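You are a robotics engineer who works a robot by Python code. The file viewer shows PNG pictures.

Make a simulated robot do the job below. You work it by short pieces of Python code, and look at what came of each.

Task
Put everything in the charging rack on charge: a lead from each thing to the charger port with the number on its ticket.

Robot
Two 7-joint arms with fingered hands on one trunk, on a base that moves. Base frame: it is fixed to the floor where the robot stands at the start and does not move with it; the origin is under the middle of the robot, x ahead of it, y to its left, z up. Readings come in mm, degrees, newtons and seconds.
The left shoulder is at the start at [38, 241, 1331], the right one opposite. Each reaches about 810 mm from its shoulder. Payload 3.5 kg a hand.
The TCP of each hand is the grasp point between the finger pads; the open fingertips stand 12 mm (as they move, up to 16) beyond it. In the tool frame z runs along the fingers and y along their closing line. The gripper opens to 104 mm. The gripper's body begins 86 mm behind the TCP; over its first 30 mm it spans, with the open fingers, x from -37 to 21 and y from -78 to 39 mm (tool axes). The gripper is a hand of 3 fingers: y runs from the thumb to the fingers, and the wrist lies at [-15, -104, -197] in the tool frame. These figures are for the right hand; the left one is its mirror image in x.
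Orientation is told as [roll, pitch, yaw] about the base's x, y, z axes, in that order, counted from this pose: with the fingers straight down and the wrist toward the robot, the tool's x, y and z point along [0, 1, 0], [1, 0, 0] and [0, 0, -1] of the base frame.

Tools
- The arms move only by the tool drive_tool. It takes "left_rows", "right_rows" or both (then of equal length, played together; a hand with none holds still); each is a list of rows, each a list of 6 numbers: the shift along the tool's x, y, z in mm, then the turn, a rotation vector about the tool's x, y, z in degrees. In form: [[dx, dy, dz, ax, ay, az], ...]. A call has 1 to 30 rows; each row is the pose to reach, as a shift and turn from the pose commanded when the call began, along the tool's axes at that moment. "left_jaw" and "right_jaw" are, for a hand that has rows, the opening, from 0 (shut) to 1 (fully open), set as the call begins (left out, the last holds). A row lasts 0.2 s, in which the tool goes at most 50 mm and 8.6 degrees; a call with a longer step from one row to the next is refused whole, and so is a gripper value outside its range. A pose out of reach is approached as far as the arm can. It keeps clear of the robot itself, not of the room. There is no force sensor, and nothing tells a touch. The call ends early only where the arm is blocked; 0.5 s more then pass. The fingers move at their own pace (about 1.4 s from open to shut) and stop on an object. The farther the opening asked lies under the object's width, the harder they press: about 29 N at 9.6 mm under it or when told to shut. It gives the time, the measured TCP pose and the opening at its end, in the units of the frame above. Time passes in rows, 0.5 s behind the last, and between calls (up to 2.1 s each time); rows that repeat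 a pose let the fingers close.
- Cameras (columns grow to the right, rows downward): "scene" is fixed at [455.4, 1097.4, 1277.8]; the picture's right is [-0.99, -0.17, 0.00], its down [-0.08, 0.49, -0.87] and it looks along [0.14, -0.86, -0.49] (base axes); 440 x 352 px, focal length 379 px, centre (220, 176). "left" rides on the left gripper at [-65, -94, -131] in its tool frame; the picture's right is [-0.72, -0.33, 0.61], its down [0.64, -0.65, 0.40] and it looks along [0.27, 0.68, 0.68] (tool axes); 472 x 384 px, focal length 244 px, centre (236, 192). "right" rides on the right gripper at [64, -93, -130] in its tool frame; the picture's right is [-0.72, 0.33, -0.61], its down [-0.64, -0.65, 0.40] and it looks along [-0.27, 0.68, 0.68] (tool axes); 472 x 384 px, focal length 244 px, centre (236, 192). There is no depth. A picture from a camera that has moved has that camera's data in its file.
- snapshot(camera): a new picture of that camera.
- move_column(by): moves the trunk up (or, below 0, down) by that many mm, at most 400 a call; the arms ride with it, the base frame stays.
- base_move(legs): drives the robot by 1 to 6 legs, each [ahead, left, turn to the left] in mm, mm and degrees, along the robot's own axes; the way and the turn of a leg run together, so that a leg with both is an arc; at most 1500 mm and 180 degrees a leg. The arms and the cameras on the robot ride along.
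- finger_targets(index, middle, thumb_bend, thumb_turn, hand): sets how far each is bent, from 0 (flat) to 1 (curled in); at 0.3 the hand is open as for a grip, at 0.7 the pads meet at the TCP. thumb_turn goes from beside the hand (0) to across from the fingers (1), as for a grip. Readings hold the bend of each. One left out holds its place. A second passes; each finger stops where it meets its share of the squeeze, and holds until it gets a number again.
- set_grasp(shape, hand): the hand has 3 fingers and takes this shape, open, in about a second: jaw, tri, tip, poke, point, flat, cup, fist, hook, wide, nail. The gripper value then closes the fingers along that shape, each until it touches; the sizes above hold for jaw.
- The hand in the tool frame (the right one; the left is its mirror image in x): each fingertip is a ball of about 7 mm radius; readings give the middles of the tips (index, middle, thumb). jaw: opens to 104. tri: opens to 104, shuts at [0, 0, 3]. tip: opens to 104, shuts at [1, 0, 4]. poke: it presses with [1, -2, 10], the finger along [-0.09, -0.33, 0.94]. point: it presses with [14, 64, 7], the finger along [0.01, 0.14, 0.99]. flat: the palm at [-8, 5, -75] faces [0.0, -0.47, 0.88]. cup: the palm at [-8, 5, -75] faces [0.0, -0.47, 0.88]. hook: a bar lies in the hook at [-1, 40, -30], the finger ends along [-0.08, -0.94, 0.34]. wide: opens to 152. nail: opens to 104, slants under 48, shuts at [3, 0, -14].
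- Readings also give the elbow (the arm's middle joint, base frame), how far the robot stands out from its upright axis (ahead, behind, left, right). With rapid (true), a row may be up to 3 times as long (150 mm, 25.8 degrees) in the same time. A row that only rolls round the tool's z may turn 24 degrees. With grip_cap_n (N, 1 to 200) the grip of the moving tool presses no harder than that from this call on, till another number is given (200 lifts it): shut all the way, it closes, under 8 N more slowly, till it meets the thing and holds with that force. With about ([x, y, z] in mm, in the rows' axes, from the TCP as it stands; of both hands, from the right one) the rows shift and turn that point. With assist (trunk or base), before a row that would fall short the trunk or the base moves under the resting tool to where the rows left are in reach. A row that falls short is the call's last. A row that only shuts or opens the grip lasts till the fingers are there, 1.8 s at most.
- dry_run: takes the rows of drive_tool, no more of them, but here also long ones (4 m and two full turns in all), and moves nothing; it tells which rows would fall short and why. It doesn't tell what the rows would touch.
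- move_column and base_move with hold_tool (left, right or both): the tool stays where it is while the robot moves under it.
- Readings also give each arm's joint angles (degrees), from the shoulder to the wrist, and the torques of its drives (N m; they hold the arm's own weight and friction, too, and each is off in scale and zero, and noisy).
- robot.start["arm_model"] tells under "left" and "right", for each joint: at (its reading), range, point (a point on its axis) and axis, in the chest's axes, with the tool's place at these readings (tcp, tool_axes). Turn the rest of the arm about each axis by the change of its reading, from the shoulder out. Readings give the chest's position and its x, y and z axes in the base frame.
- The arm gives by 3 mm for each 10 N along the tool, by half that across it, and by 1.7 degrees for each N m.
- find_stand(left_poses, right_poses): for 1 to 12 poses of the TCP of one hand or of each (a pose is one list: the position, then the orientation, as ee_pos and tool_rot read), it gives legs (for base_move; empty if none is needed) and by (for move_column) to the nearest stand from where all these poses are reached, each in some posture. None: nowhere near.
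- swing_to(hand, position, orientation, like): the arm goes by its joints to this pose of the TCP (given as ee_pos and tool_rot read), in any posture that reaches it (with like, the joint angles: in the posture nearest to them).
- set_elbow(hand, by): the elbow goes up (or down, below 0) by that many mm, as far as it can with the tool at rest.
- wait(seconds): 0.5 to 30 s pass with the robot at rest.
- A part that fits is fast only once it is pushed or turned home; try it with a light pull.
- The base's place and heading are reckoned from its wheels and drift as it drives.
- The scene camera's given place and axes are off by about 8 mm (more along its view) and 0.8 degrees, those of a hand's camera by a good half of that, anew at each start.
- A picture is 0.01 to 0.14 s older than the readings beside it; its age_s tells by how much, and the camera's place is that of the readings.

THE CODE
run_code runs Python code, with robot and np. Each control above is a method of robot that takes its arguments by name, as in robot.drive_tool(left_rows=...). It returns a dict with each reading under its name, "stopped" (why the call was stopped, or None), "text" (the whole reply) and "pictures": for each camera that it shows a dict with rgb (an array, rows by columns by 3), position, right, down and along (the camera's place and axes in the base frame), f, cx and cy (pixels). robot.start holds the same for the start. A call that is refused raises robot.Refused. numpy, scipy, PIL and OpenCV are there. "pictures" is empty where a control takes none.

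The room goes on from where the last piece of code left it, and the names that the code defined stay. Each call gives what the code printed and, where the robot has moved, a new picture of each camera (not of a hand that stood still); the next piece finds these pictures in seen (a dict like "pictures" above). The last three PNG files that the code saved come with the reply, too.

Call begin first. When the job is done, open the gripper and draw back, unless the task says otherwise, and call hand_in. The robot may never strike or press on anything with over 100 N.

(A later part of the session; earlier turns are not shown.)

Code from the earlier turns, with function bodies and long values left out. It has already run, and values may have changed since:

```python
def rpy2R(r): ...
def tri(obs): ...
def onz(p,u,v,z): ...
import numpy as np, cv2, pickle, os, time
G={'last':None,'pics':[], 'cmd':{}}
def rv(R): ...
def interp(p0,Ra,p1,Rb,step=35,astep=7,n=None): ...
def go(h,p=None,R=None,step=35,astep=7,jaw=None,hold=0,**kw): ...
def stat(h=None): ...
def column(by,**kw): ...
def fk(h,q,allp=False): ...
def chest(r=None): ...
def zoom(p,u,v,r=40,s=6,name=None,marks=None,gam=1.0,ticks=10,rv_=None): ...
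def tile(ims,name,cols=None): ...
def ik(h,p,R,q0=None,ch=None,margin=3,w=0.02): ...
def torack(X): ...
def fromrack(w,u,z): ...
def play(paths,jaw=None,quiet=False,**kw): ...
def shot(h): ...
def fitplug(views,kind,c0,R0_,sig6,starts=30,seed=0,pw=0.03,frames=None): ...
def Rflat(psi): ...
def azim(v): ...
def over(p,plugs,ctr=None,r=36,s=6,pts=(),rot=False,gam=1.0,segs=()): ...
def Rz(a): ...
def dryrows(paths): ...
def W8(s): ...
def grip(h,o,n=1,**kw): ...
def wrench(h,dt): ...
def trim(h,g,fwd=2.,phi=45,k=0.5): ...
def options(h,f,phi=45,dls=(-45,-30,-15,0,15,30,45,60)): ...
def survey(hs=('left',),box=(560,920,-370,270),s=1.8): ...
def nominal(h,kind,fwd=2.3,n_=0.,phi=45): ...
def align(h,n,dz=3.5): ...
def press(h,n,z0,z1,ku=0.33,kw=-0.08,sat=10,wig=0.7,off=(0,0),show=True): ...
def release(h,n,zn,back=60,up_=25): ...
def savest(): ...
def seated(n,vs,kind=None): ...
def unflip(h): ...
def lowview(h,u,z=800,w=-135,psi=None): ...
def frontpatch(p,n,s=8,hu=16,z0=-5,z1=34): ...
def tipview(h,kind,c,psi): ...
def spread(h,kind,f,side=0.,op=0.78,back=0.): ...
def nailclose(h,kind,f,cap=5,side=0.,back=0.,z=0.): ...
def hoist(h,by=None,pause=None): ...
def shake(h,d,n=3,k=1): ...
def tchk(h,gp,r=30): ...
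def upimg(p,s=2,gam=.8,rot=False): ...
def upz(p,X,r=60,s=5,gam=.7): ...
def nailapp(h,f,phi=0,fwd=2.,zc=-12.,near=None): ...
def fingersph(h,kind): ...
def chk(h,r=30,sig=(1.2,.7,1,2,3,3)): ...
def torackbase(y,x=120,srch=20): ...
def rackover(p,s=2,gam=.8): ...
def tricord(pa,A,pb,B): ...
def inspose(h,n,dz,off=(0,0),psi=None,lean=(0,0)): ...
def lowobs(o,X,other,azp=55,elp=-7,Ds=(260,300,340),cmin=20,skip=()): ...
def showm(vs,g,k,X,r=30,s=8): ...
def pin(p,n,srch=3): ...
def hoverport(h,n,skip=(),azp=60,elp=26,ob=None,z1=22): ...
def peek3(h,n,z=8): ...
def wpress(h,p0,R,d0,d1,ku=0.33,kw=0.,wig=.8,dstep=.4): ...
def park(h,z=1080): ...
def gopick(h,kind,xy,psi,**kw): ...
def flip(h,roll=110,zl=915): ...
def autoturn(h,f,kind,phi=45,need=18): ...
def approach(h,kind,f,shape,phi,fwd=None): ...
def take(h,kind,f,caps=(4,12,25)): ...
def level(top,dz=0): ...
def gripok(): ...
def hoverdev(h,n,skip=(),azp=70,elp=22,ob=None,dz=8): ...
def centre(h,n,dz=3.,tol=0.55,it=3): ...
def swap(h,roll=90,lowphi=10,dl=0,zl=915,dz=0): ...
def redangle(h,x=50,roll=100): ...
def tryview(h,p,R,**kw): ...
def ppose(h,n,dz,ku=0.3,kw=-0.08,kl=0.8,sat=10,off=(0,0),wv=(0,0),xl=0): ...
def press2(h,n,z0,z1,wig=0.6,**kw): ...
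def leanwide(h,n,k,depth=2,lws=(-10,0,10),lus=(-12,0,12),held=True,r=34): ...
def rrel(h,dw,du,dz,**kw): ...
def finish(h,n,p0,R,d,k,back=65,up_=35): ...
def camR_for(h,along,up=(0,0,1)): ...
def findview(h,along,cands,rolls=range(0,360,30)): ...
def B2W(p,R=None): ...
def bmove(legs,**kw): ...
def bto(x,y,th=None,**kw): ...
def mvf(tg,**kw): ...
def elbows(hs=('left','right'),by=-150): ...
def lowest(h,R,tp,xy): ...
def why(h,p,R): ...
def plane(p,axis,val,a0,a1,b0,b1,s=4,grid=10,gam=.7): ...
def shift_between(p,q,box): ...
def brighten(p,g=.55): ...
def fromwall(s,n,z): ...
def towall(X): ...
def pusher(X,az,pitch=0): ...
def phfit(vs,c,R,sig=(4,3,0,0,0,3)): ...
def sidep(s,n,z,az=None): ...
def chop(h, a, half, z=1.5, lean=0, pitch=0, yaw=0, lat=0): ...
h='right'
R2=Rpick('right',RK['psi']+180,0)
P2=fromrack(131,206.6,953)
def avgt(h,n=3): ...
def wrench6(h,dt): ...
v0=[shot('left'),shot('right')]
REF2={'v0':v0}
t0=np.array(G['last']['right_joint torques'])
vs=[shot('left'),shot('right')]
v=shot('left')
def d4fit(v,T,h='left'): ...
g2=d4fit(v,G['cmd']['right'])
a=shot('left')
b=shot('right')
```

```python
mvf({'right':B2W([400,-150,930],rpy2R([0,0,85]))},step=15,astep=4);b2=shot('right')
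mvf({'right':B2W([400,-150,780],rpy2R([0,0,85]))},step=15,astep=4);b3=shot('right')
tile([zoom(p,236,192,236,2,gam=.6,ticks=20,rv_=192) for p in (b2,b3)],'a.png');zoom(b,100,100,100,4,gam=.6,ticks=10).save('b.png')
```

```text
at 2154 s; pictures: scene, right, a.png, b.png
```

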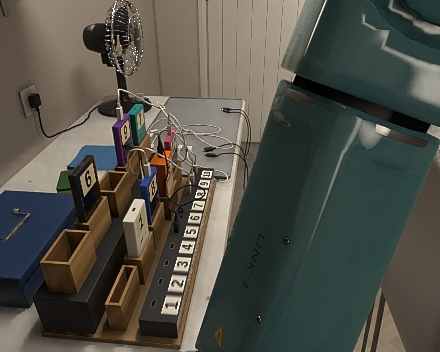

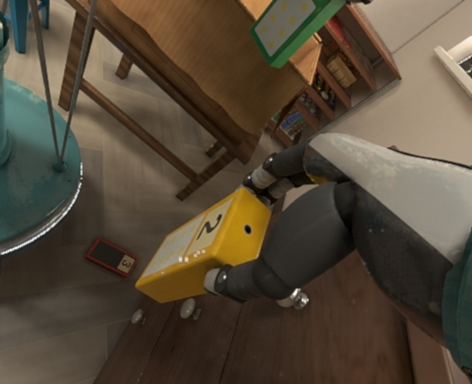

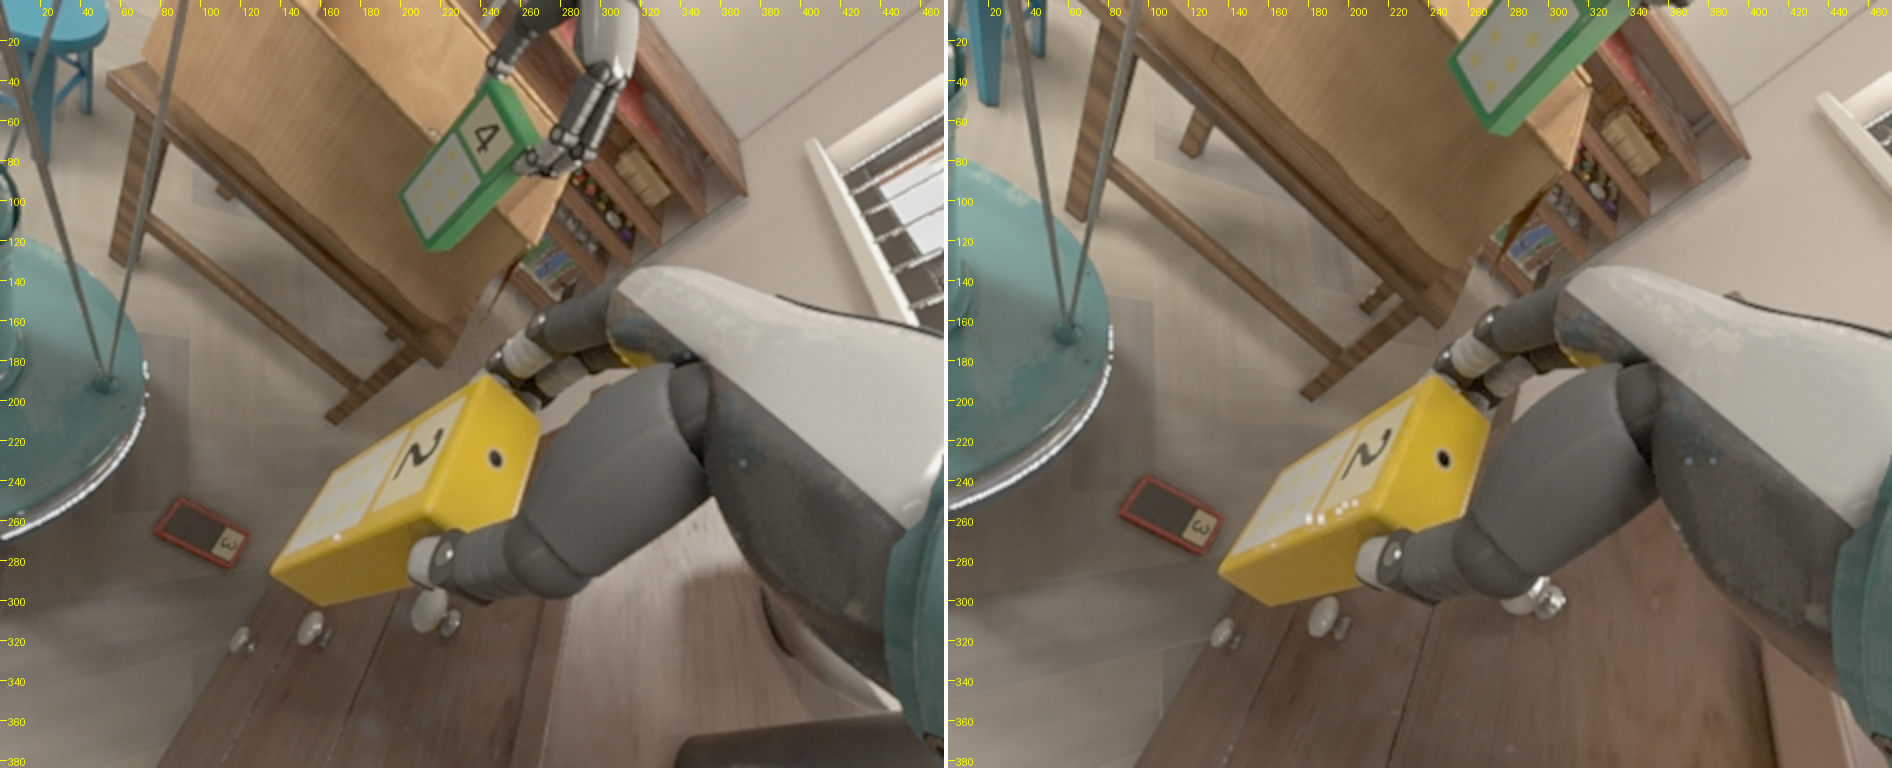

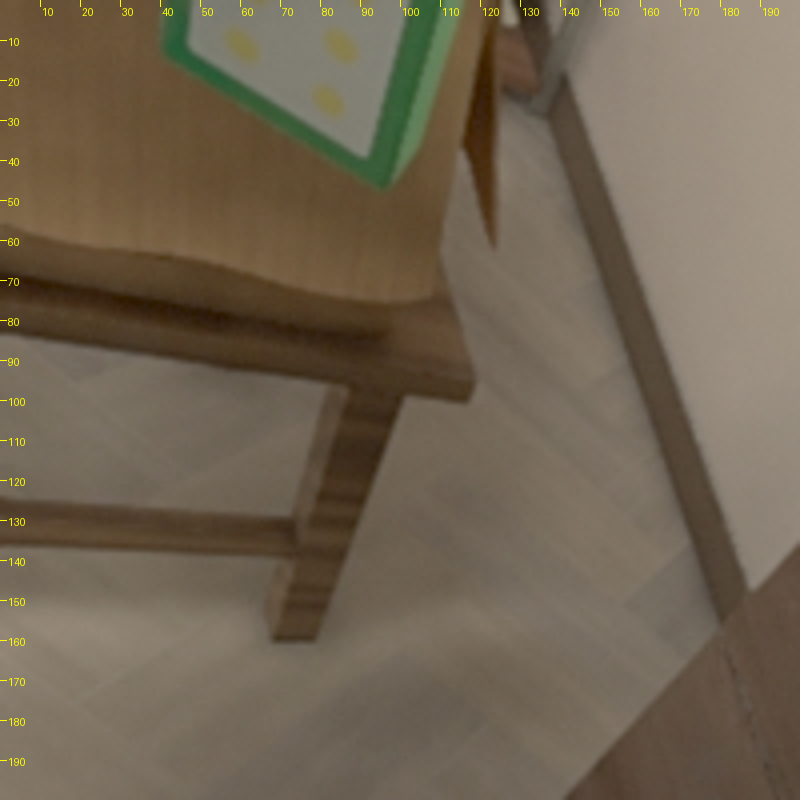

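```python
print('table corner',tri([(b,118.5,94.5),(b2,227,173),(b3,255,152)]))
print('carton top corner',tri([(b2,266,124),(b3,309,84)]))
print('leg1',onz(b,78.5,160,0),onz(b2,166,211,0),onz(b3,181,200,0));print('leg2',onz(b2,56,130,0),onz(b3,59,106,0))
c=tri([(b,118.5,94.5),(b2,227,173),(b3,255,152)])[0];print('other table corner',onz(b2,53,37,c[2]))
ct=tri([(b2,266,124),(b3,309,84)])[0];print('carton top edge',onz(b2,160,8,ct[2]),onz(b2,200,52,ct[2]))
print('carton foot bulge',onz(b2,72,30,c[2]+30),onz(b2,140,95,c[2]+30),onz(b2,220,168,c[2]+30))
ph=phfit([a,b,b2,b3],np.array([30.7,1192,6.5]),Rflat(101.8),(8,8,0,0,0,3));print(ph[0])
```

```text
table corner (array([-247.45, 1245.9 ,  533.  ]), [4.79, 4.25, 1.1])
carton top corner (array([-301.92, 1209.61,  734.03]), [0.8, 0.94])
leg1 [-340.88 1240.45    0.  ] [-339.65 1226.73    0.  ] [-340.28 1233.76    0.  ]
leg2 [-265.56  657.47    0.  ] [-265.29  652.3     0.  ]
other table corner [-152.6   696.82  533.  ]
carton top edge [-280.47  835.48  734.03] [-287.08  965.25  734.03]
carton foot bulge [-186.96  711.59  563.  ] [-199.25  922.94  563.  ] [-227.4 1216.5  563. ]
phone near [  36.5 -243.3    6.5] far [ 28.1 -95.6   6.5] az 100.7 el -0.0 2.49
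[  38.86 1188.12    6.5 ]
at 2154 s; pictures: none, as the robot has not moved
```

```python
open('/workdir/lib31.py','a').write('''
def d4fit(v,T,h='left'):
    R0=np.array([[0,0,1.],[0,1,0],[-1,0,0]]).T
    g=fitplug([v],'D4',T[0]+T[1]@np.array([0,0,57.]),T[1]@R0,(1.5,1,1,1.5,1.5,1.5),10,pw=0.03)
    print(h,'unit in hand: bottom',(T[1].T@(g[0]+70*g[1][:,0]-T[0])).round(1),'axis',(T[1].T@g[1][:,0]).round(3),'wide',(T[1].T@g[1][:,1]).round(3),g[2]);return g
''')
mvf({'right':[B2W([360,-150,780],rpy2R([0,0,70])),B2W([335,-130,640],rpy2R([0,0,80]))],'left':[B2W([360,150,780],rpy2R([0,0,-60])),B2W([335,130,640],rpy2R([0,0,-80]))]},step=15,astep=4)
elbows();bto(104,850,100.7)
for by in (-130,-120,-125):
    column(by);l=G['last'];print(l['chest position'],l['stands out'],l['left_elbow'],l['right_elbow'],l['left_ee_pos'],l['right_ee_pos'])
    if l['left_elbow'][0]<-205: print('elbow');break
stat()
```

```text
out [377.0, 240.0, 335.0, 313.0] [-152.1, 827.0, 975.5] [377.3, 929.5, 974.2]
[90.9, 916.4, 1144.7] [373.0, 240.0, 391.0, 382.0] [-231.6, 893.1, 849.6] [389.6, 1009.2, 848.3] [-86.4, 1152.1, 510.3] [168.7, 1204.1, 509.8]
elbow
left [ -86.4 1152.1  510.3] [ 0.   0.  20.9] open 51.5 err [0. 0. 0.] [0. 0. 0.] q [  9.  18. -28.  74.  58. -51. -80.]
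right [ 168.7 1204.1  509.8] [   0.2    0.1 -178.9] open 52.1 err [0. 0. 0.] [0. 0. 0.] q [  8.  16. -25.  74.  56. -53. -82.]
base [107.5, 853.0, 101.0] chest [90.9, 916.4, 1144.7] [-0.1891, 0.9652, -0.1807] out [373.0, 240.0, 391.0, 382.0] t 2163.8
at 2164 s; pictures: scene, right, left
```

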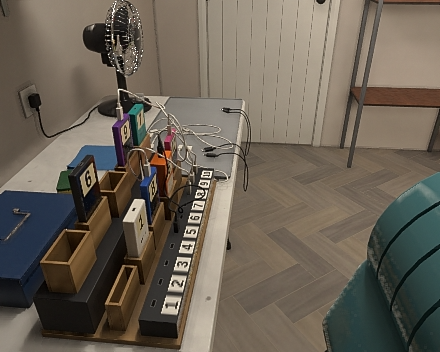

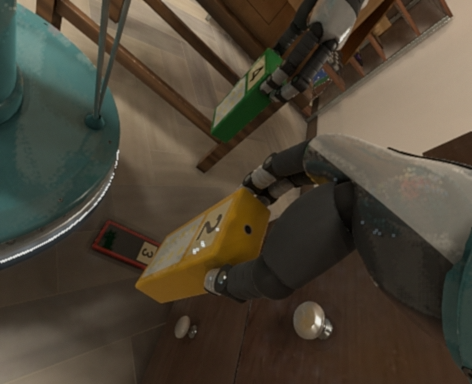

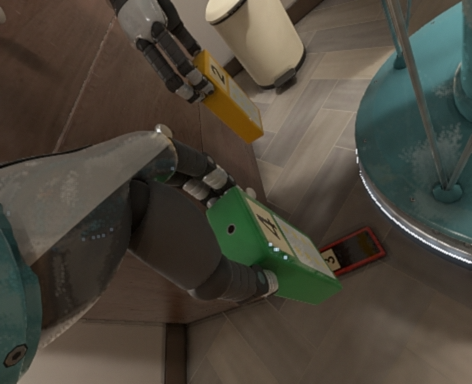

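```python
bto(152,860)
mvf({'right':B2W([325,-120,440],rpy2R([0,0,88])),'left':B2W([325,120,440],rpy2R([0,0,-88]))},step=15,astep=4)
elbows()
for by in (-120,-125):
    column(by);l=G['last'];print(l['chest position'],l['stands out'],l['left_elbow'],l['right_elbow'],l['left_ee_pos'],l['right_ee_pos'])
    if l['left_elbow'][0]<-205: print('elbow');break
stat()
```

```text
out [387.0, 240.0, 338.0, 335.0] [-145.5, 964.5, 849.1] [381.6, 1064.3, 849.4]
[126.4, 970.7, 1025.8] [386.0, 240.0, 351.0, 350.0] [-162.4, 953.3, 720.5] [398.0, 1056.1, 720.8] [-32.4, 1153.9, 321.0] [204.3, 1201.6, 323.4]
[114.5, 1027.4, 905.9] [385.0, 240.0, 378.0, 379.0] [-186.0, 961.0, 601.5] [418.4, 1078.5, 604.7] [-32.2, 1155.8, 200.7] [204.3, 1203.6, 202.4]
left [ -32.2 1155.8  200.7] [ 0.   0.2 13. ] open 51.7 err [0. 0. 0.] [0. 0. 0.] q [ 19.  15. -32.  65.  62. -42. -99.]
right [ 204.3 1203.6  202.4] [  -0.1    0.1 -170.9] open 52.1 err [0. 0. 0.] [0. 0. 0.] q [ 18.  16. -31.  65.  62. -42. -99.]
base [148.9, 861.4, 101.1] chest [114.5, 1027.4, 905.9] [-0.1701, 0.8646, -0.4728] out [385.0, 240.0, 378.0, 379.0] t 2171.4
at 2171 s; pictures: scene, right, left
```

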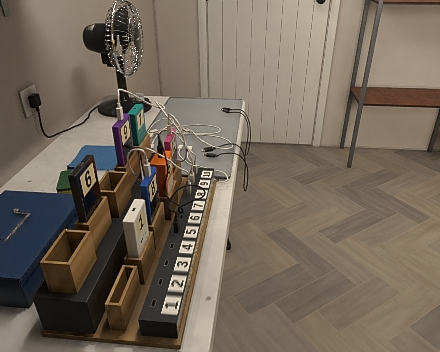

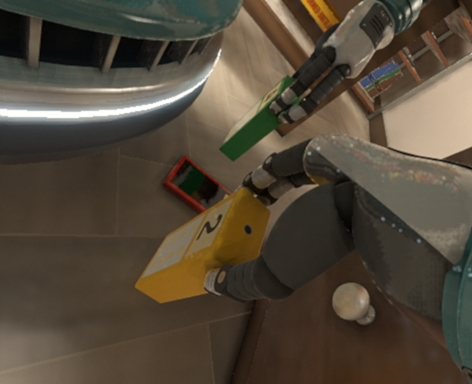

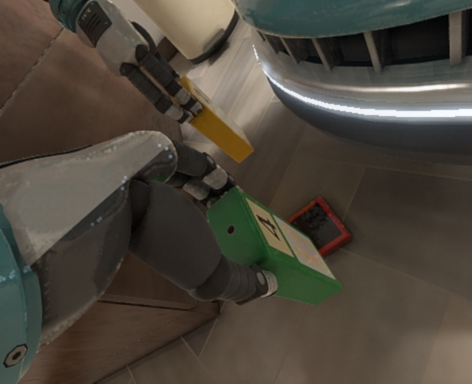

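```python
def W2B(X):
    b=G['last']['robot x, y, heading'];return Rz(-b[2])@(np.asarray(X,float)-[b[0],b[1],0])
a=shot('left');b=shot('right')
ph=phfit([a,b],ph[0],ph[1],(5,5,0,0,0,3));print(W2B(ph[0]),azim(ph[1][:,0])-G['last']['robot x, y, heading'][2])
gl=d4fit(b,G['cmd']['left'],'left');gr=d4fit(a,G['cmd']['right'],'right')
tile([over(p,[('PH',ph[0],ph[1]),('D4',g[0],g[1])],ctr=ph[0]+[0,0,60],r=85,s=5,gam=.55) for p,g in ((a,gr),(b,gl))],'a.png')
for aa,lean in ((320,10),(325,12),(335,14),(335,10)):
  for lat in (46,0):
    p,R=B2W(*chop('left',aa,36,lean=lean,lat=lat));print(aa,lean,lat,dryrows({'left':[(p+[0,0,60],R),(p,R)]}))
  p,R=B2W(*chop('right',aa,36,lean=lean));print(' right',dryrows({'right':[(p+[0,0,60],R),(p,R)]}))
```

```text
phone near [  33.6 -237.8    6.5] far [ 22.  -90.3   6.5] az 101.9 el -0.0 1.73
[347.46  49.2    6.5 ] 0.7876941398502737
left unit in hand: bottom [  0.4  -0.7 127.3] axis [ 0.01 -0.01  1.  ] wide [-0.03  1.    0.01] 2.58
right unit in hand: bottom [  0.4  -0.6 127.5] axis [ 0.   -0.01  1.  ] wide [0.01 1.   0.01] 2.39
320 10 46 None
320 10 0 None
 right None
325 12 46 None
325 12 0 None
 right None
335 14 46 None
335 14 0 None
 right None
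335 10 46 None
335 10 0 None
 right None
at 2171 s; pictures: scene, a.png
```

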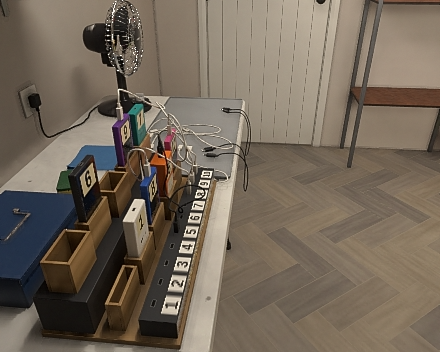

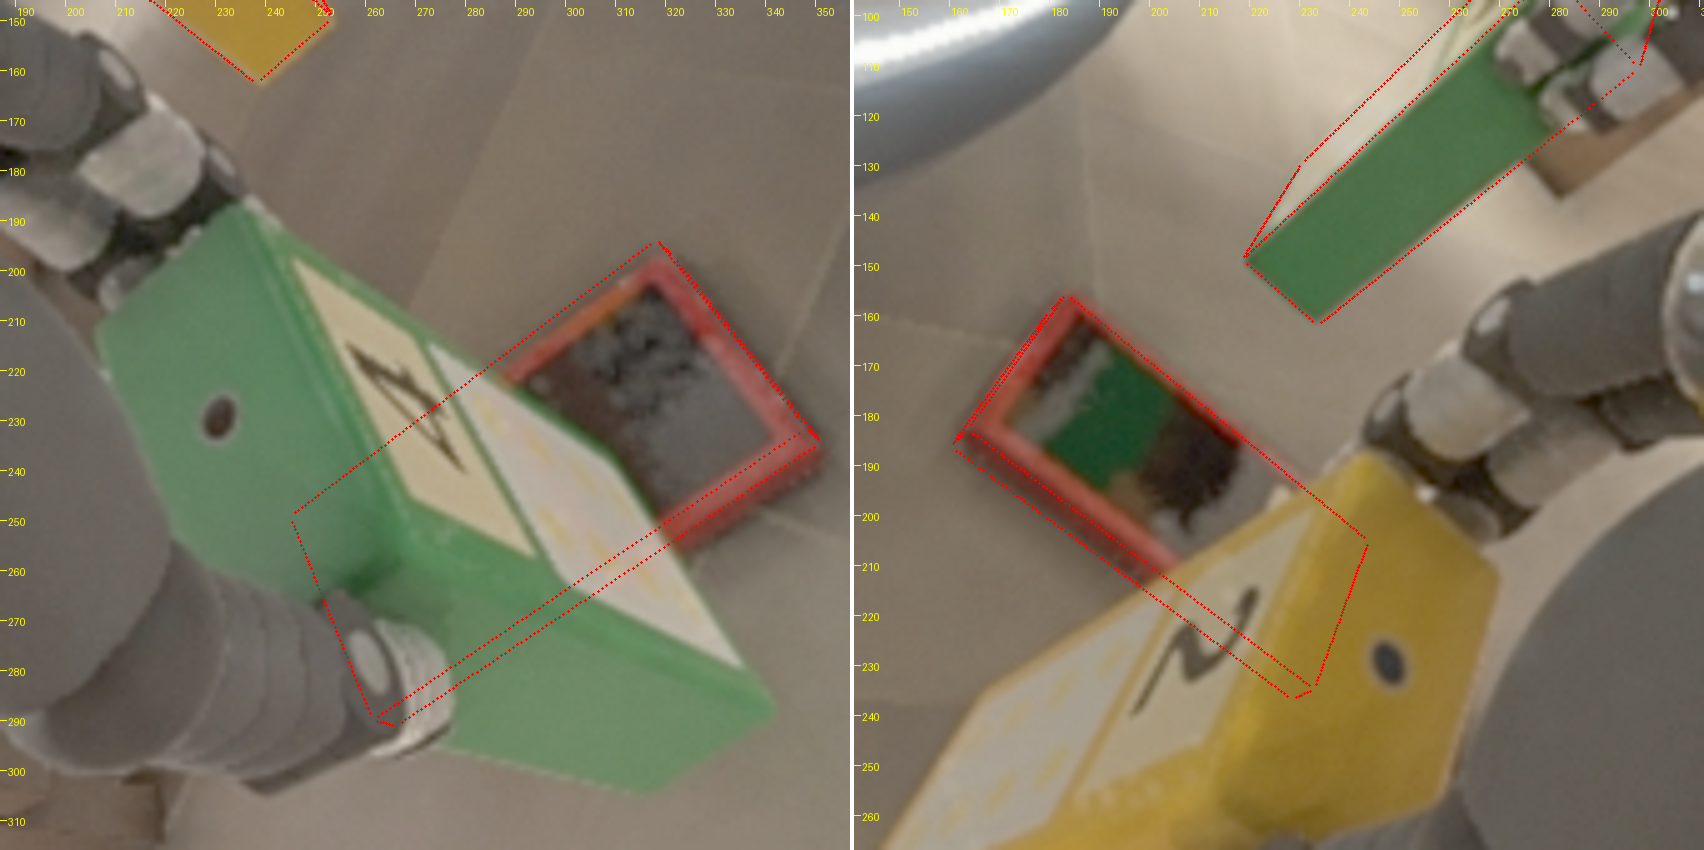

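```python
bmove([[17,0,0]])
LEAN=11
pc=W2B(ph[0]);print(pc)
def ch(h,half,z,a=None,lat=0,lean=None,yaw=0): return B2W(*chop(h,pc[0] if a is None else a,half,z=z,lean=LEAN if lean is None else lean,lat=lat,yaw=yaw))
mvf({'left':[ch('left',50,60,lat=pc[1]),ch('left',50,12,lat=pc[1])],'right':ch('right',75,50)},step=6,astep=2)
stat();print(G['last']['left_elbow'])
h='left';t0=avgt(h,2);G['contact'][h]=True
for z in (6,3,1,-1,-3):
    r=go(h,*ch(h,50,z,lat=pc[1]),step=1.5);dt=np.array(r[h+'_joint torques'])-t0;e=G['meas'][h][0]-G['cmd'][h][0];print(z,e.round(1),rv(G['meas'][h][1]@G['cmd'][h][1].T).round(1),dt.round(1),r[h+'_joint angles'][3],r[h+'_fingertips'][0::2])
    if e[2]>2.2: break
a=shot('left');b=shot('right');tile([upz(b,ph[0]+[0,0,30],70,6,.55),upz(a,ph[0]+[0,0,30],70,6,.55)],'a.png')
```

```text
[330.07  48.33   6.5 ]
left [ -38.9 1153.7  140.4] [11.1 -0.4 11.3] open 51.7 err [0.56 0.05 0.13] [ 0.04 -0.1   0.05] q [  22.    6.  -24.   37.   89.  -32. -149.]
right [ 190.6 1198.5  176.4] [ -10.9    0.1 -169.3] open 52.1 err [ 0.2  -0.09 -0.4 ] [-0.02 -0.03 -0.11] q [  14.   12.  -31.   60.   70.  -29. -119.]
base [144.6, 878.2, 101.1] chest [111.9, 1042.1, 906.2] [-0.1701, 0.8645, -0.4729] out [351.0, 240.0, 327.0, 362.0] t 2175.5
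[-149.6, 998.9, 595.4]
6 [-0.9  0.6  0.3] [ 0.1  0.2 -0.1] [ 0.7 -0.7  0.2 -0.5  0.  -0.1 -0. ] 31.0 [[-8.8, 35.5, 3.8], [-1.1, -36.9, 2.8]]
3 [-0.7 -0.9  0.8] [ 0.2  0.2 -0.2] [ 0.7 -0.7  0.3 -0.7  0.  -0.1 -0. ] 27.9 [[-8.8, 35.5, 3.8], [-1.1, -36.9, 2.8]]
1 [-0.6 -0.  -0.2] [ 0.1  0.2 -0.1] [ 1.2 -0.9  0.4 -1.   0.  -0.2 -0.1] 23.8 [[-8.8, 35.5, 3.8], [-1.1, -36.9, 2.8]]
-1 [0.7 0.6 2.3] [ 0.2  0.1 -0. ] [-0.  -0.6 -0.  -1.1 -0.2  0.1 -0. ] 21.5 [[-8.8, 35.5, 3.8], [-1.1, -36.9, 2.8]]
at 2180 s; pictures: scene, right, left, a.png
```

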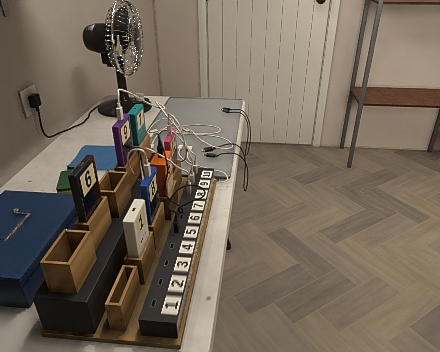

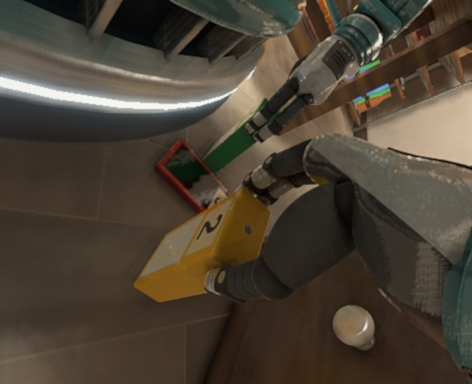

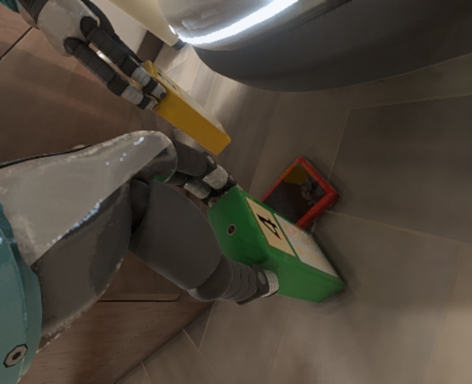

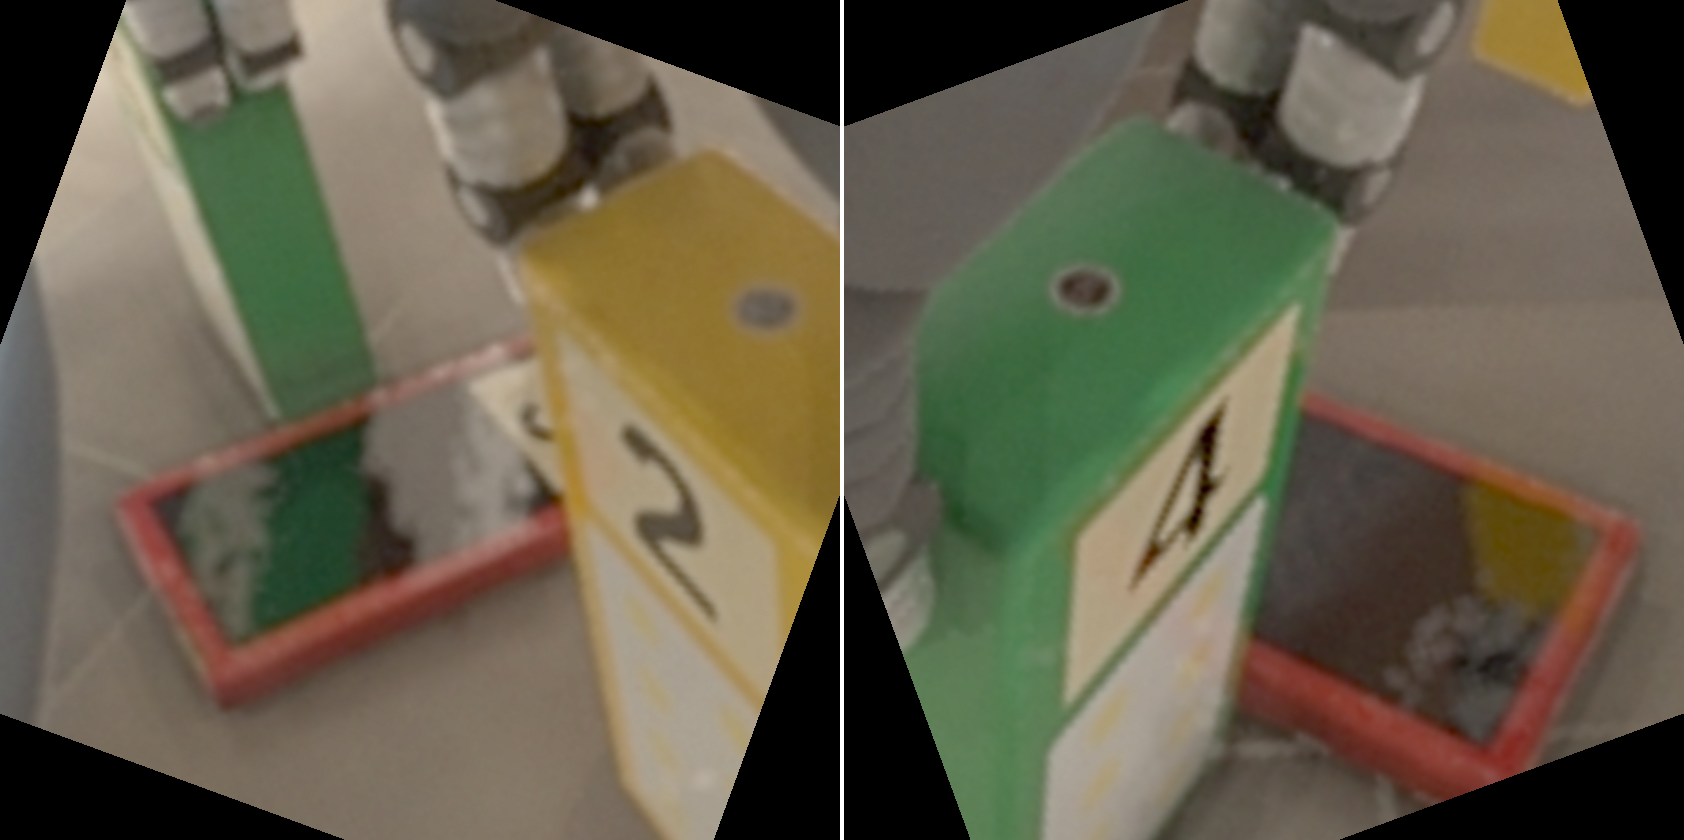

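```python
for lean in (11,13,15):
    for a_ in (322,330):
        p,R=ch('left',34,2,a=a_,lean=lean);q,e=ik('left',p,R,margin=1);print(lean,a_,q.round(),round(e,1),dryrows({'left':[(p+[0,0,5],R),(p,R)]}),dryrows({'right':[(ch('right',34,2,a=a_,lean=lean)[0]+[0,0,25],ch('right',34,2,a=a_,lean=lean)[1]),ch('right',34,2,a=a_,lean=lean)]}))
LEAN=13
go(h,*ch(h,48,2.5,lat=pc[1]),step=1.5,astep=.7);t0=avgt(h,2);a0=shot('left')
for lat in (38,25,12):
    r=go(h,*ch(h,36,2.5,lat=lat),step=3);dt=np.array(r[h+'_joint torques'])-t0;e=G['meas'][h][0]-G['cmd'][h][0];print(lat,e.round(1),dt.round(1),r[h+'_joint angles'],r[h+'_fingertips'][0::2])
a=shot('left');b=shot('right');print(shift_between(a0,a,(285,235,330,290)))
ph=phfit([a,b],B2W([pc[0],12,6.5]),ph[1],(4,4,0,0,0,4));print(W2B(ph[0]),azim(ph[1][:,0])-G['last']['robot x, y, heading'][2])
tile([over(p,[('PH',ph[0],ph[1])],ctr=ph[0]+[0,0,20],r=70,s=6,gam=.55,rot=True) for p in (b,a)],'a.png')
```

```text
11 322 [  29.   -4.  -19.   18.   94.  -28. -165.] 0.2 None None
11 330 [  33.   -6.  -16.   11.   97.  -29. -171.] 0.4 None None
13 322 [  27.   -4.  -17.   19.   96.  -28. -170.] 0.2 None None
13 330 [  29.   -5.  -13.   17.   94.  -28. -171.] 0.5 None None
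15 322 [  24.   -5.  -10.   23.   90.  -28. -171.] 2.1 left hand would fall short: row 2 (row 2: the arm would meet the robot's body; short by 5.0 mm and 0.0 degrees; no clear posture reaches the last pose from here; with assist the robot looks for a place from which the rows are in reach) right hand would fall short: row 2 (row 2: the arm would meet the robot's body; short by 24.0 mm and 0.0 degrees; no clear posture reaches the last pose from here; with assist the robot looks for a place from which the rows are in reach)
15 330 [  25.   -5.  -10.   22.   90.  -28. -171.] 2.4 None None
38 [ 1.   0.4 -0.1] [ 0.1 -1.1 -0.4  0.1 -0.1 -0.1 -0. ] [25.2, 0.7, -18.7, 25.8, 93.2, -30.5, -162.8] [[-8.8, 35.5, 3.8], [0.1, -37.1, 2.5]]
25 [ 0.6 -0.1 -0.8] [ 0.2 -1.4 -0.2  0.2 -0.1 -0.  -0. ] [25.9, -0.9, -18.3, 24.1, 93.2, -29.5, -163.8] [[-8.8, 35.5, 3.8], [0.1, -37.1, 2.5]]
12 [ 0.3  1.4 -1. ] [ 0.5 -2.6 -0.1 -0.3 -0.1 -0.1 -0. ] [27.4, -2.9, -17.0, 20.7, 94.2, -28.7, -166.9] [[-8.8, 35.5, 3.8], [0.4, -36.7, 2.7]]
(0.974, array([-0.3 ,  3.16]))
phone near [  70.3 -234.9    6.5] far [ 61.9 -87.1   6.5] az 100.7 el -0.0 1.64
[330.74   9.85   6.5 ] -0.43576424818397186
at 2187 s; pictures: scene, left, a.png
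```

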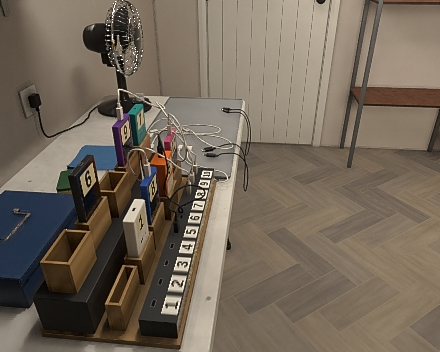

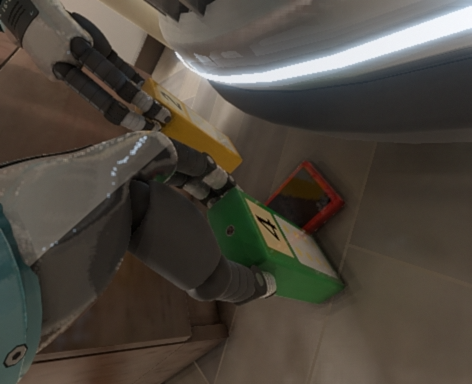

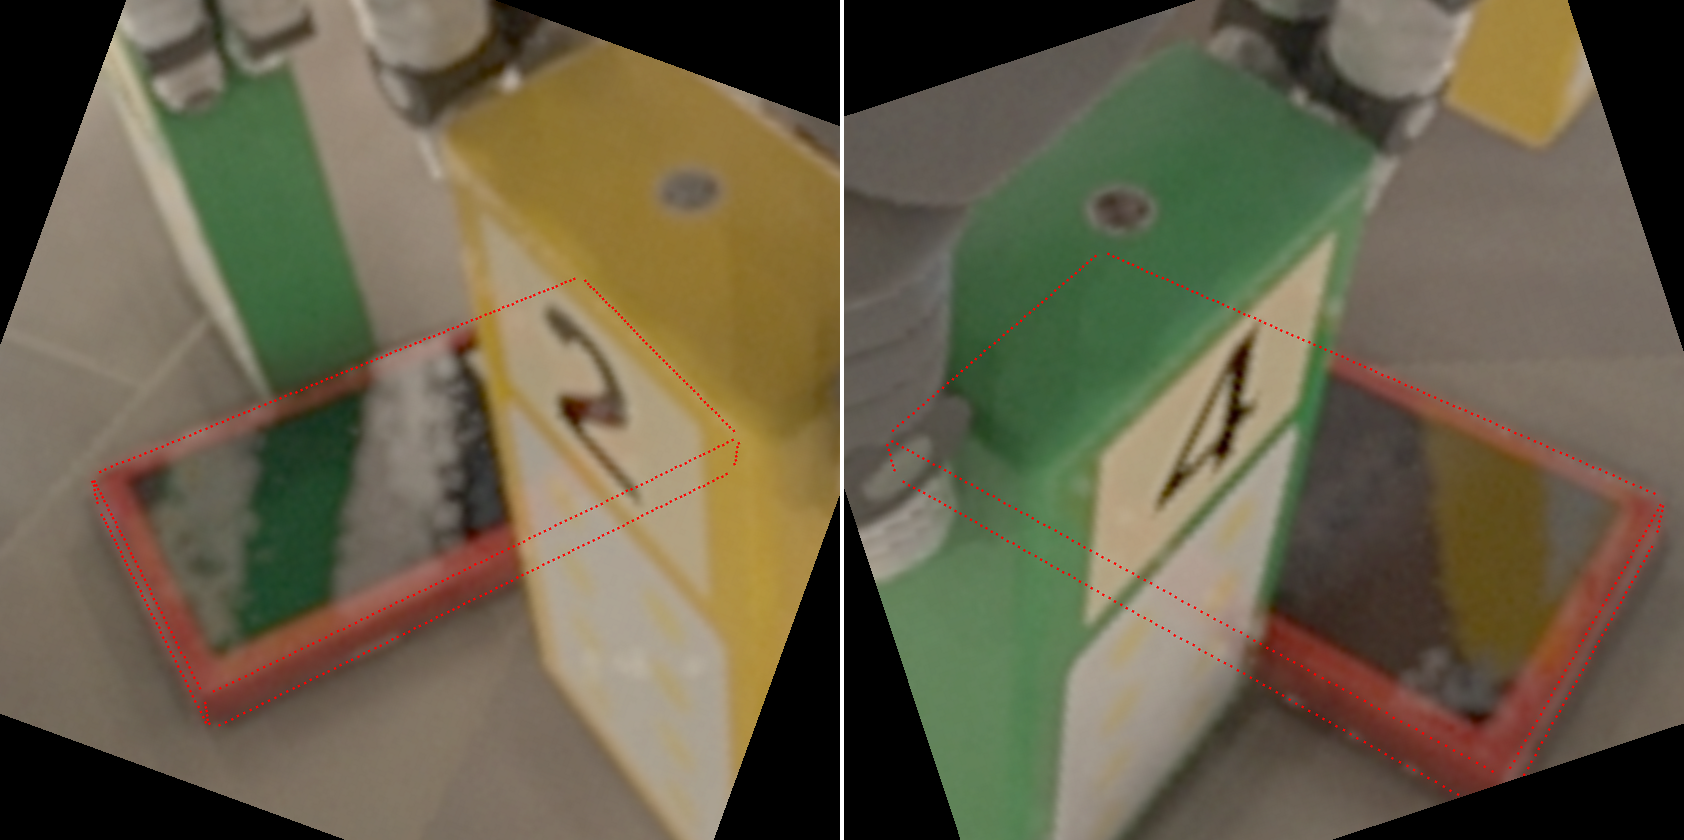

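```python
LEAN=12
r=go('left',*ch('left',36,2.5,lat=2.5),step=3,astep=.5);print(r['left_joint angles'])
mvf({'right':[ch('right',50,30),ch('right',47,10)]},step=5,astep=1,hmn=0)
h='right';t0=avgt(h,2);G['contact'][h]=True
for z in (5,3,1,-1):
    r=go(h,*ch(h,47,z),step=1.5);dt=np.array(r[h+'_joint torques'])-t0;e=G['meas'][h][0]-G['cmd'][h][0];print(z,e.round(1),rv(G['meas'][h][1]@G['cmd'][h][1].T).round(1),dt.round(1),r[h+'_joint angles'],r[h+'_fingertips'][0::2])
    if e[2]>2.2: break
go(h,*ch(h,47,2.5),step=1.5)
a=shot('left');b=shot('right');tile([upz(b,B2W([330,0,30]),70,6,.55),upz(a,B2W([330,0,30]),70,6,.55)],'a.png')
```

```text
[28.6, -4.0, -17.6, 19.1, 93.3, -28.1, -165.3]
5 [-0.5  1.6  1. ] [ 0.  -0.1  0.2] [ 0.4 -0.4  0.1 -0.6 -0.  -0.2 -0. ] [25.6, -1.1, -21.9, 26.8, 90.9, -27.9, -157.4] [[8.9, 36.8, 3.9], [0.1, -37.8, 3.4]]
3 [ 0.2 -0.2  1.7] [-0.1 -0.2  0.2] [ 0.8 -0.9  0.  -0.9  0.  -0.2 -0. ] [26.6, -1.8, -20.5, 23.9, 92.4, -28.3, -160.7] [[8.9, 36.8, 3.9], [0.1, -37.8, 3.4]]
1 [-0.3  1.3  0.9] [ 0.  -0.1  0.2] [ 1.1 -0.7  0.  -1.  -0.  -0.1 -0. ] [28.9, -3.1, -18.0, 18.7, 94.9, -29.0, -166.3] [[8.9, 36.8, 3.9], [0.1, -37.8, 3.4]]
-1 [-1.   0.6  2.5] [-0.1 -0.1  0.2] [ 1.2 -0.2  0.2 -0.9 -0.1 -0.1 -0.1] [30.0, -3.5, -17.3, 16.0, 96.6, -29.3, -168.9] [[8.9, 36.8, 3.9], [0.1, -37.8, 3.4]]
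at 2198 s; pictures: scene, right, left, a.png
```

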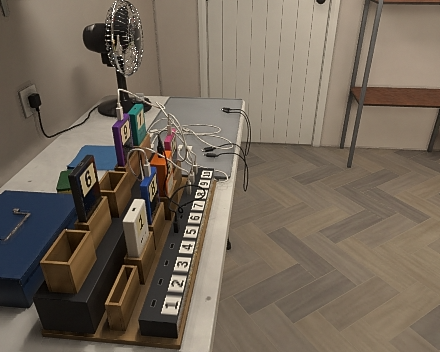

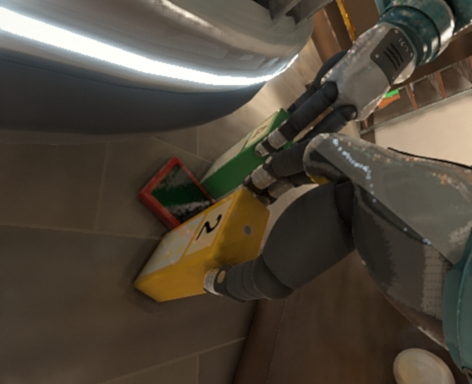

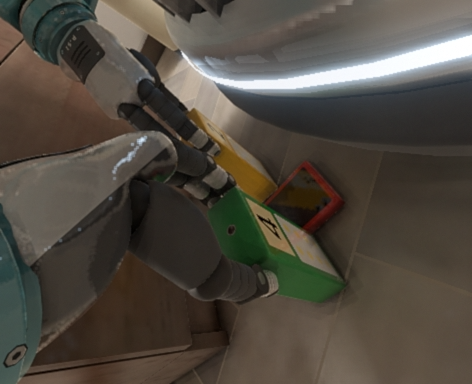

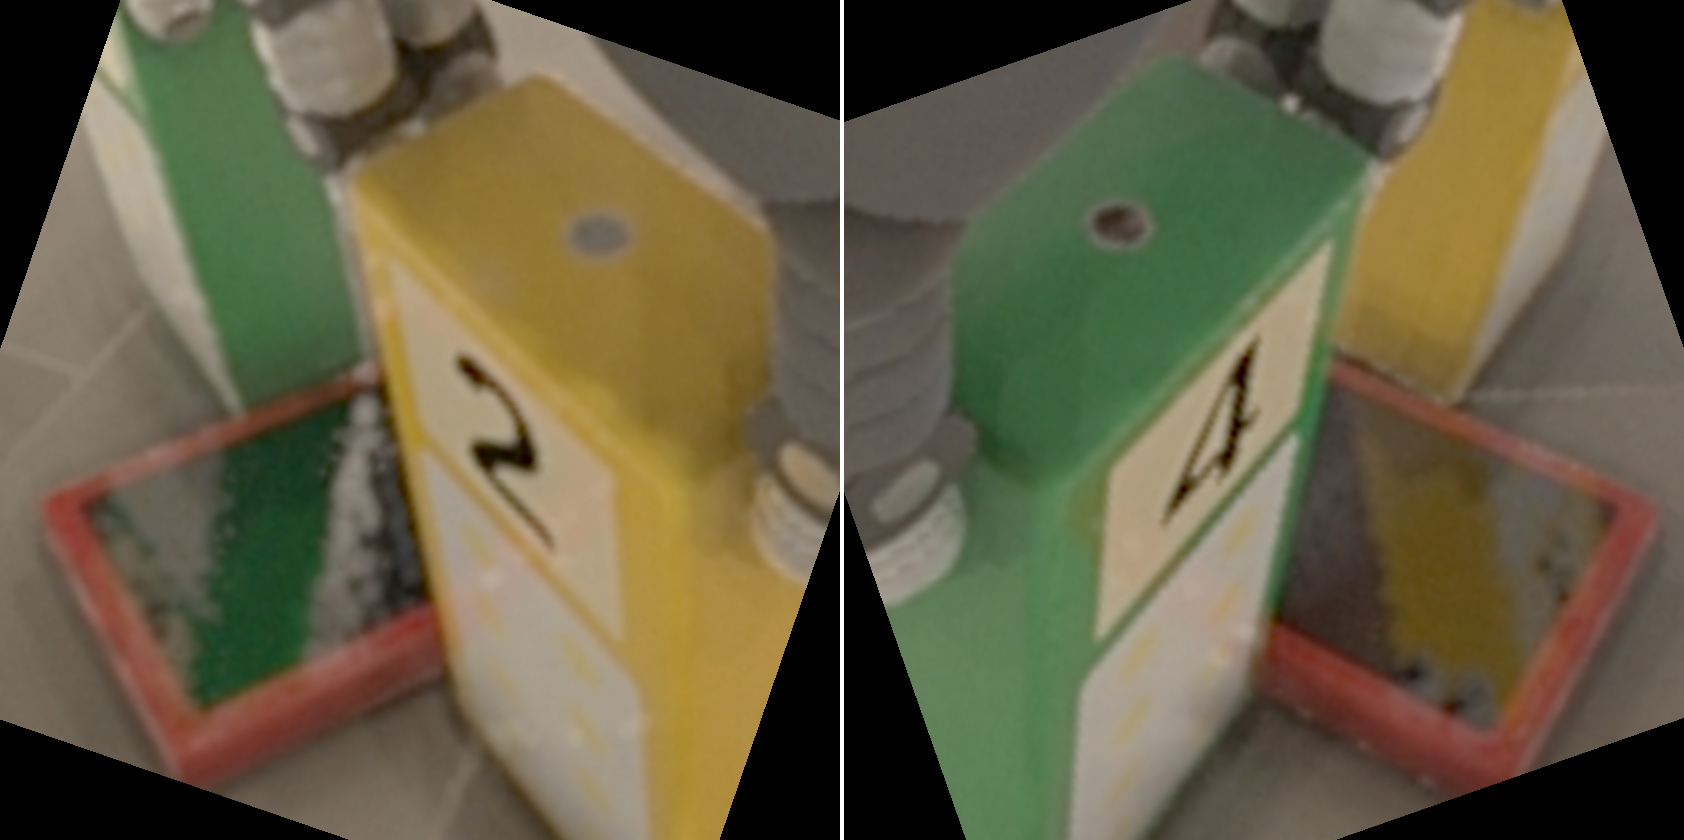

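```python
HS=('left','right')
def both(half,z,a=None,lat=1.5,lean=None,step=1.5,astep=.5,hold=0):
    tg={h:ch(h,half,z,a=a,lat=lat,lean=lean) for h in HS};n=max(len(interp(*G['cmd'][h],*tg[h],step,astep)) for h in HS)
    return play({h:interp(*G['cmd'][h],*tg[h],n=n)+[tg[h]]*hold for h in HS})
def sq(r,T0):
    out=[]
    for h in HS:
        dt=np.array(r[h+'_joint torques'])-T0[h];c,C=chest();q=r[h+'_joint angles'];pp,RR,pts,axs=fk(h,q,True);X=pp+RR@np.array([0,31,122.]);d=-RR[:,1]
        j=np.array([np.cross(a,X-t)@d/1000 for a,t in zip(axs,pts)]);w=np.array([.3,.3,.5,.5,2,2,2]);F=-(j*w*w)@dt/((j*w)@(j*w))
        e=G['cmd'][h][1].T@(G['meas'][h][0]-G['cmd'][h][0]);out.append('%s F %.1f e %s tilt %.1f q4 %.0f tips %s'%(h[0],F,e.round(1),rv(G['cmd'][h][1].T@G['meas'][h][1])[0],q[3],np.array(r[h+'_fingertips'])[[0,2],1:].ravel()))
    return ' | '.join(out)
r=both(40,2.5);T0={h:avgt(h,2) for h in HS};s0={h:shot(h) for h in HS}
for half in (37,35,33,31):
    r=both(half,2.5);print(half,sq(r,T0))
s1={h:shot(h) for h in HS}
tile([zoom(s0['left'],290,240,70,4,gam=.55),zoom(s1['left'],290,240,70,4,gam=.55),zoom(s0['right'],182,240,70,4,gam=.55),zoom(s1['right'],182,240,70,4,gam=.55)],'a.png',2)
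```

```text
37 l F 1.4 e [ 0.7 -0.3  0.5] tilt 0.5 q4 14 tips [ 35.5   3.8 -37.1   3.2] | r F 1.4 e [-1.4 -0.2 -1.7] tilt 0.3 q4 14 tips [ 36.8   3.9 -37.8   3.4]
35 l F 2.1 e [-1.2 -1.   0.2] tilt 0.7 q4 15 tips [ 35.5   3.8 -37.1   3.2] | r F 2.1 e [-0.4 -0.3 -1. ] tilt 0.4 q4 15 tips [ 36.8   3.9 -37.8   3.4]
33 l F 3.1 e [-1.4 -1.   0.8] tilt 0.9 q4 12 tips [ 35.5   3.8 -37.1   3.2] | r F 2.5 e [-0.3 -1.4 -0.3] tilt 0.3 q4 13 tips [ 36.8   3.9 -37.8   3.4]
31 l F 4.3 e [-0.1 -3.  -0.4] tilt 1.0 q4 15 tips [ 34.6   3.9 -37.1   3.2] | r F 4.0 e [ 0.2 -2.  -1.1] tilt 0.5 q4 12 tips [ 35.    4.2 -39.5   3.2]
at 2205 s; pictures: scene, right, left, a.png
```

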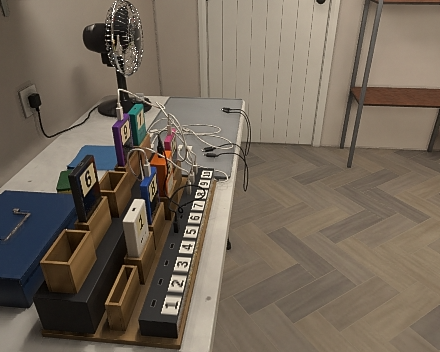

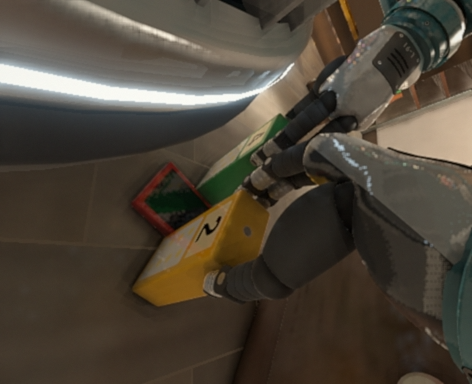

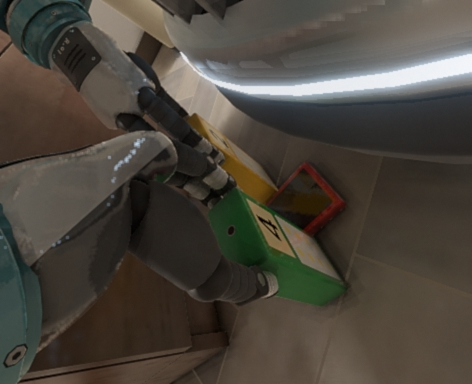

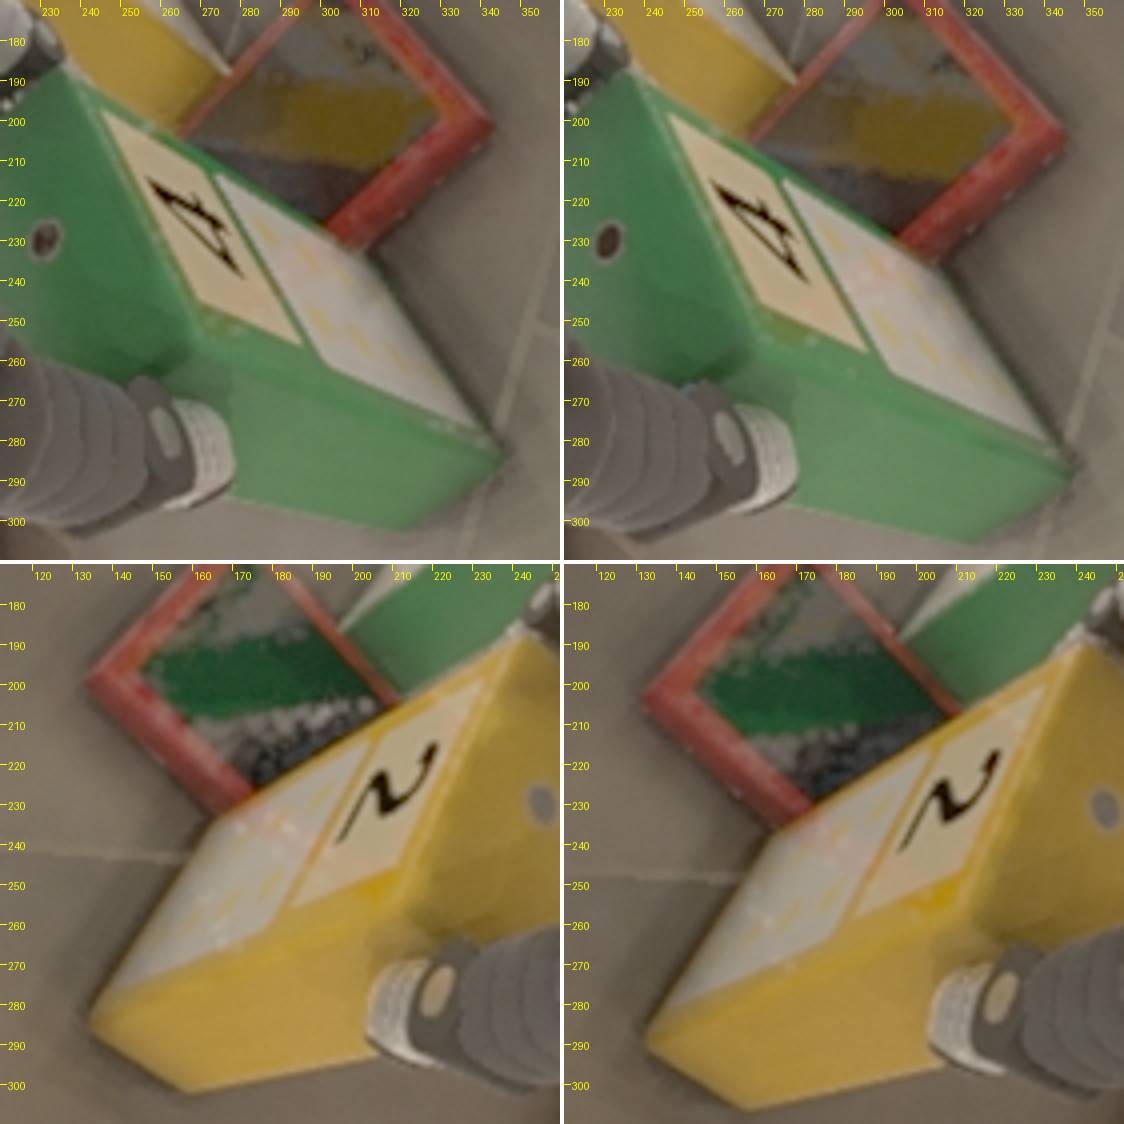

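```python
def ch(h,half,z,a=None,lat=0,lean=None,yaw=0,pitch=0): return B2W(*chop(h,pc[0] if a is None else a,half,z=z,lean=LEAN if lean is None else lean,lat=lat,yaw=yaw,pitch=pitch))
def both(half,z,a=None,lat=1.5,lean=None,step=1.5,astep=.5,hold=0,pitch=0):
    tg={h:ch(h,half,z,a=a,lat=lat,lean=lean,pitch=pitch) for h in HS};n=max(len(interp(*G['cmd'][h],*tg[h],step,astep)) for h in HS)
    return play({h:interp(*G['cmd'][h],*tg[h],n=n)+[tg[h]]*hold for h in HS})
r=both(30.5,3);r=both(30.5,13,a=332,pitch=2);print(sq(r,T0))
s2={h:shot(h) for h in HS}
tile([zoom(s1['left'],290,220,70,4,gam=.55),zoom(s2['left'],290,220,70,4,gam=.55),zoom(s1['right'],182,220,70,4,gam=.55),zoom(s2['right'],182,220,70,4,gam=.55)],'a.png',2)
```

```text
l F 3.5 e [-0.3 -1.3  2. ] tilt 1.3 q4 27 tips [ 34.6   3.9 -37.1   3.2] | r F 3.9 e [-0.3 -2.4  1.1] tilt 0.9 q4 27 tips [ 35.    4.2 -38.4   2.8]
at 2207 s; pictures: scene, right, left, a.png
```

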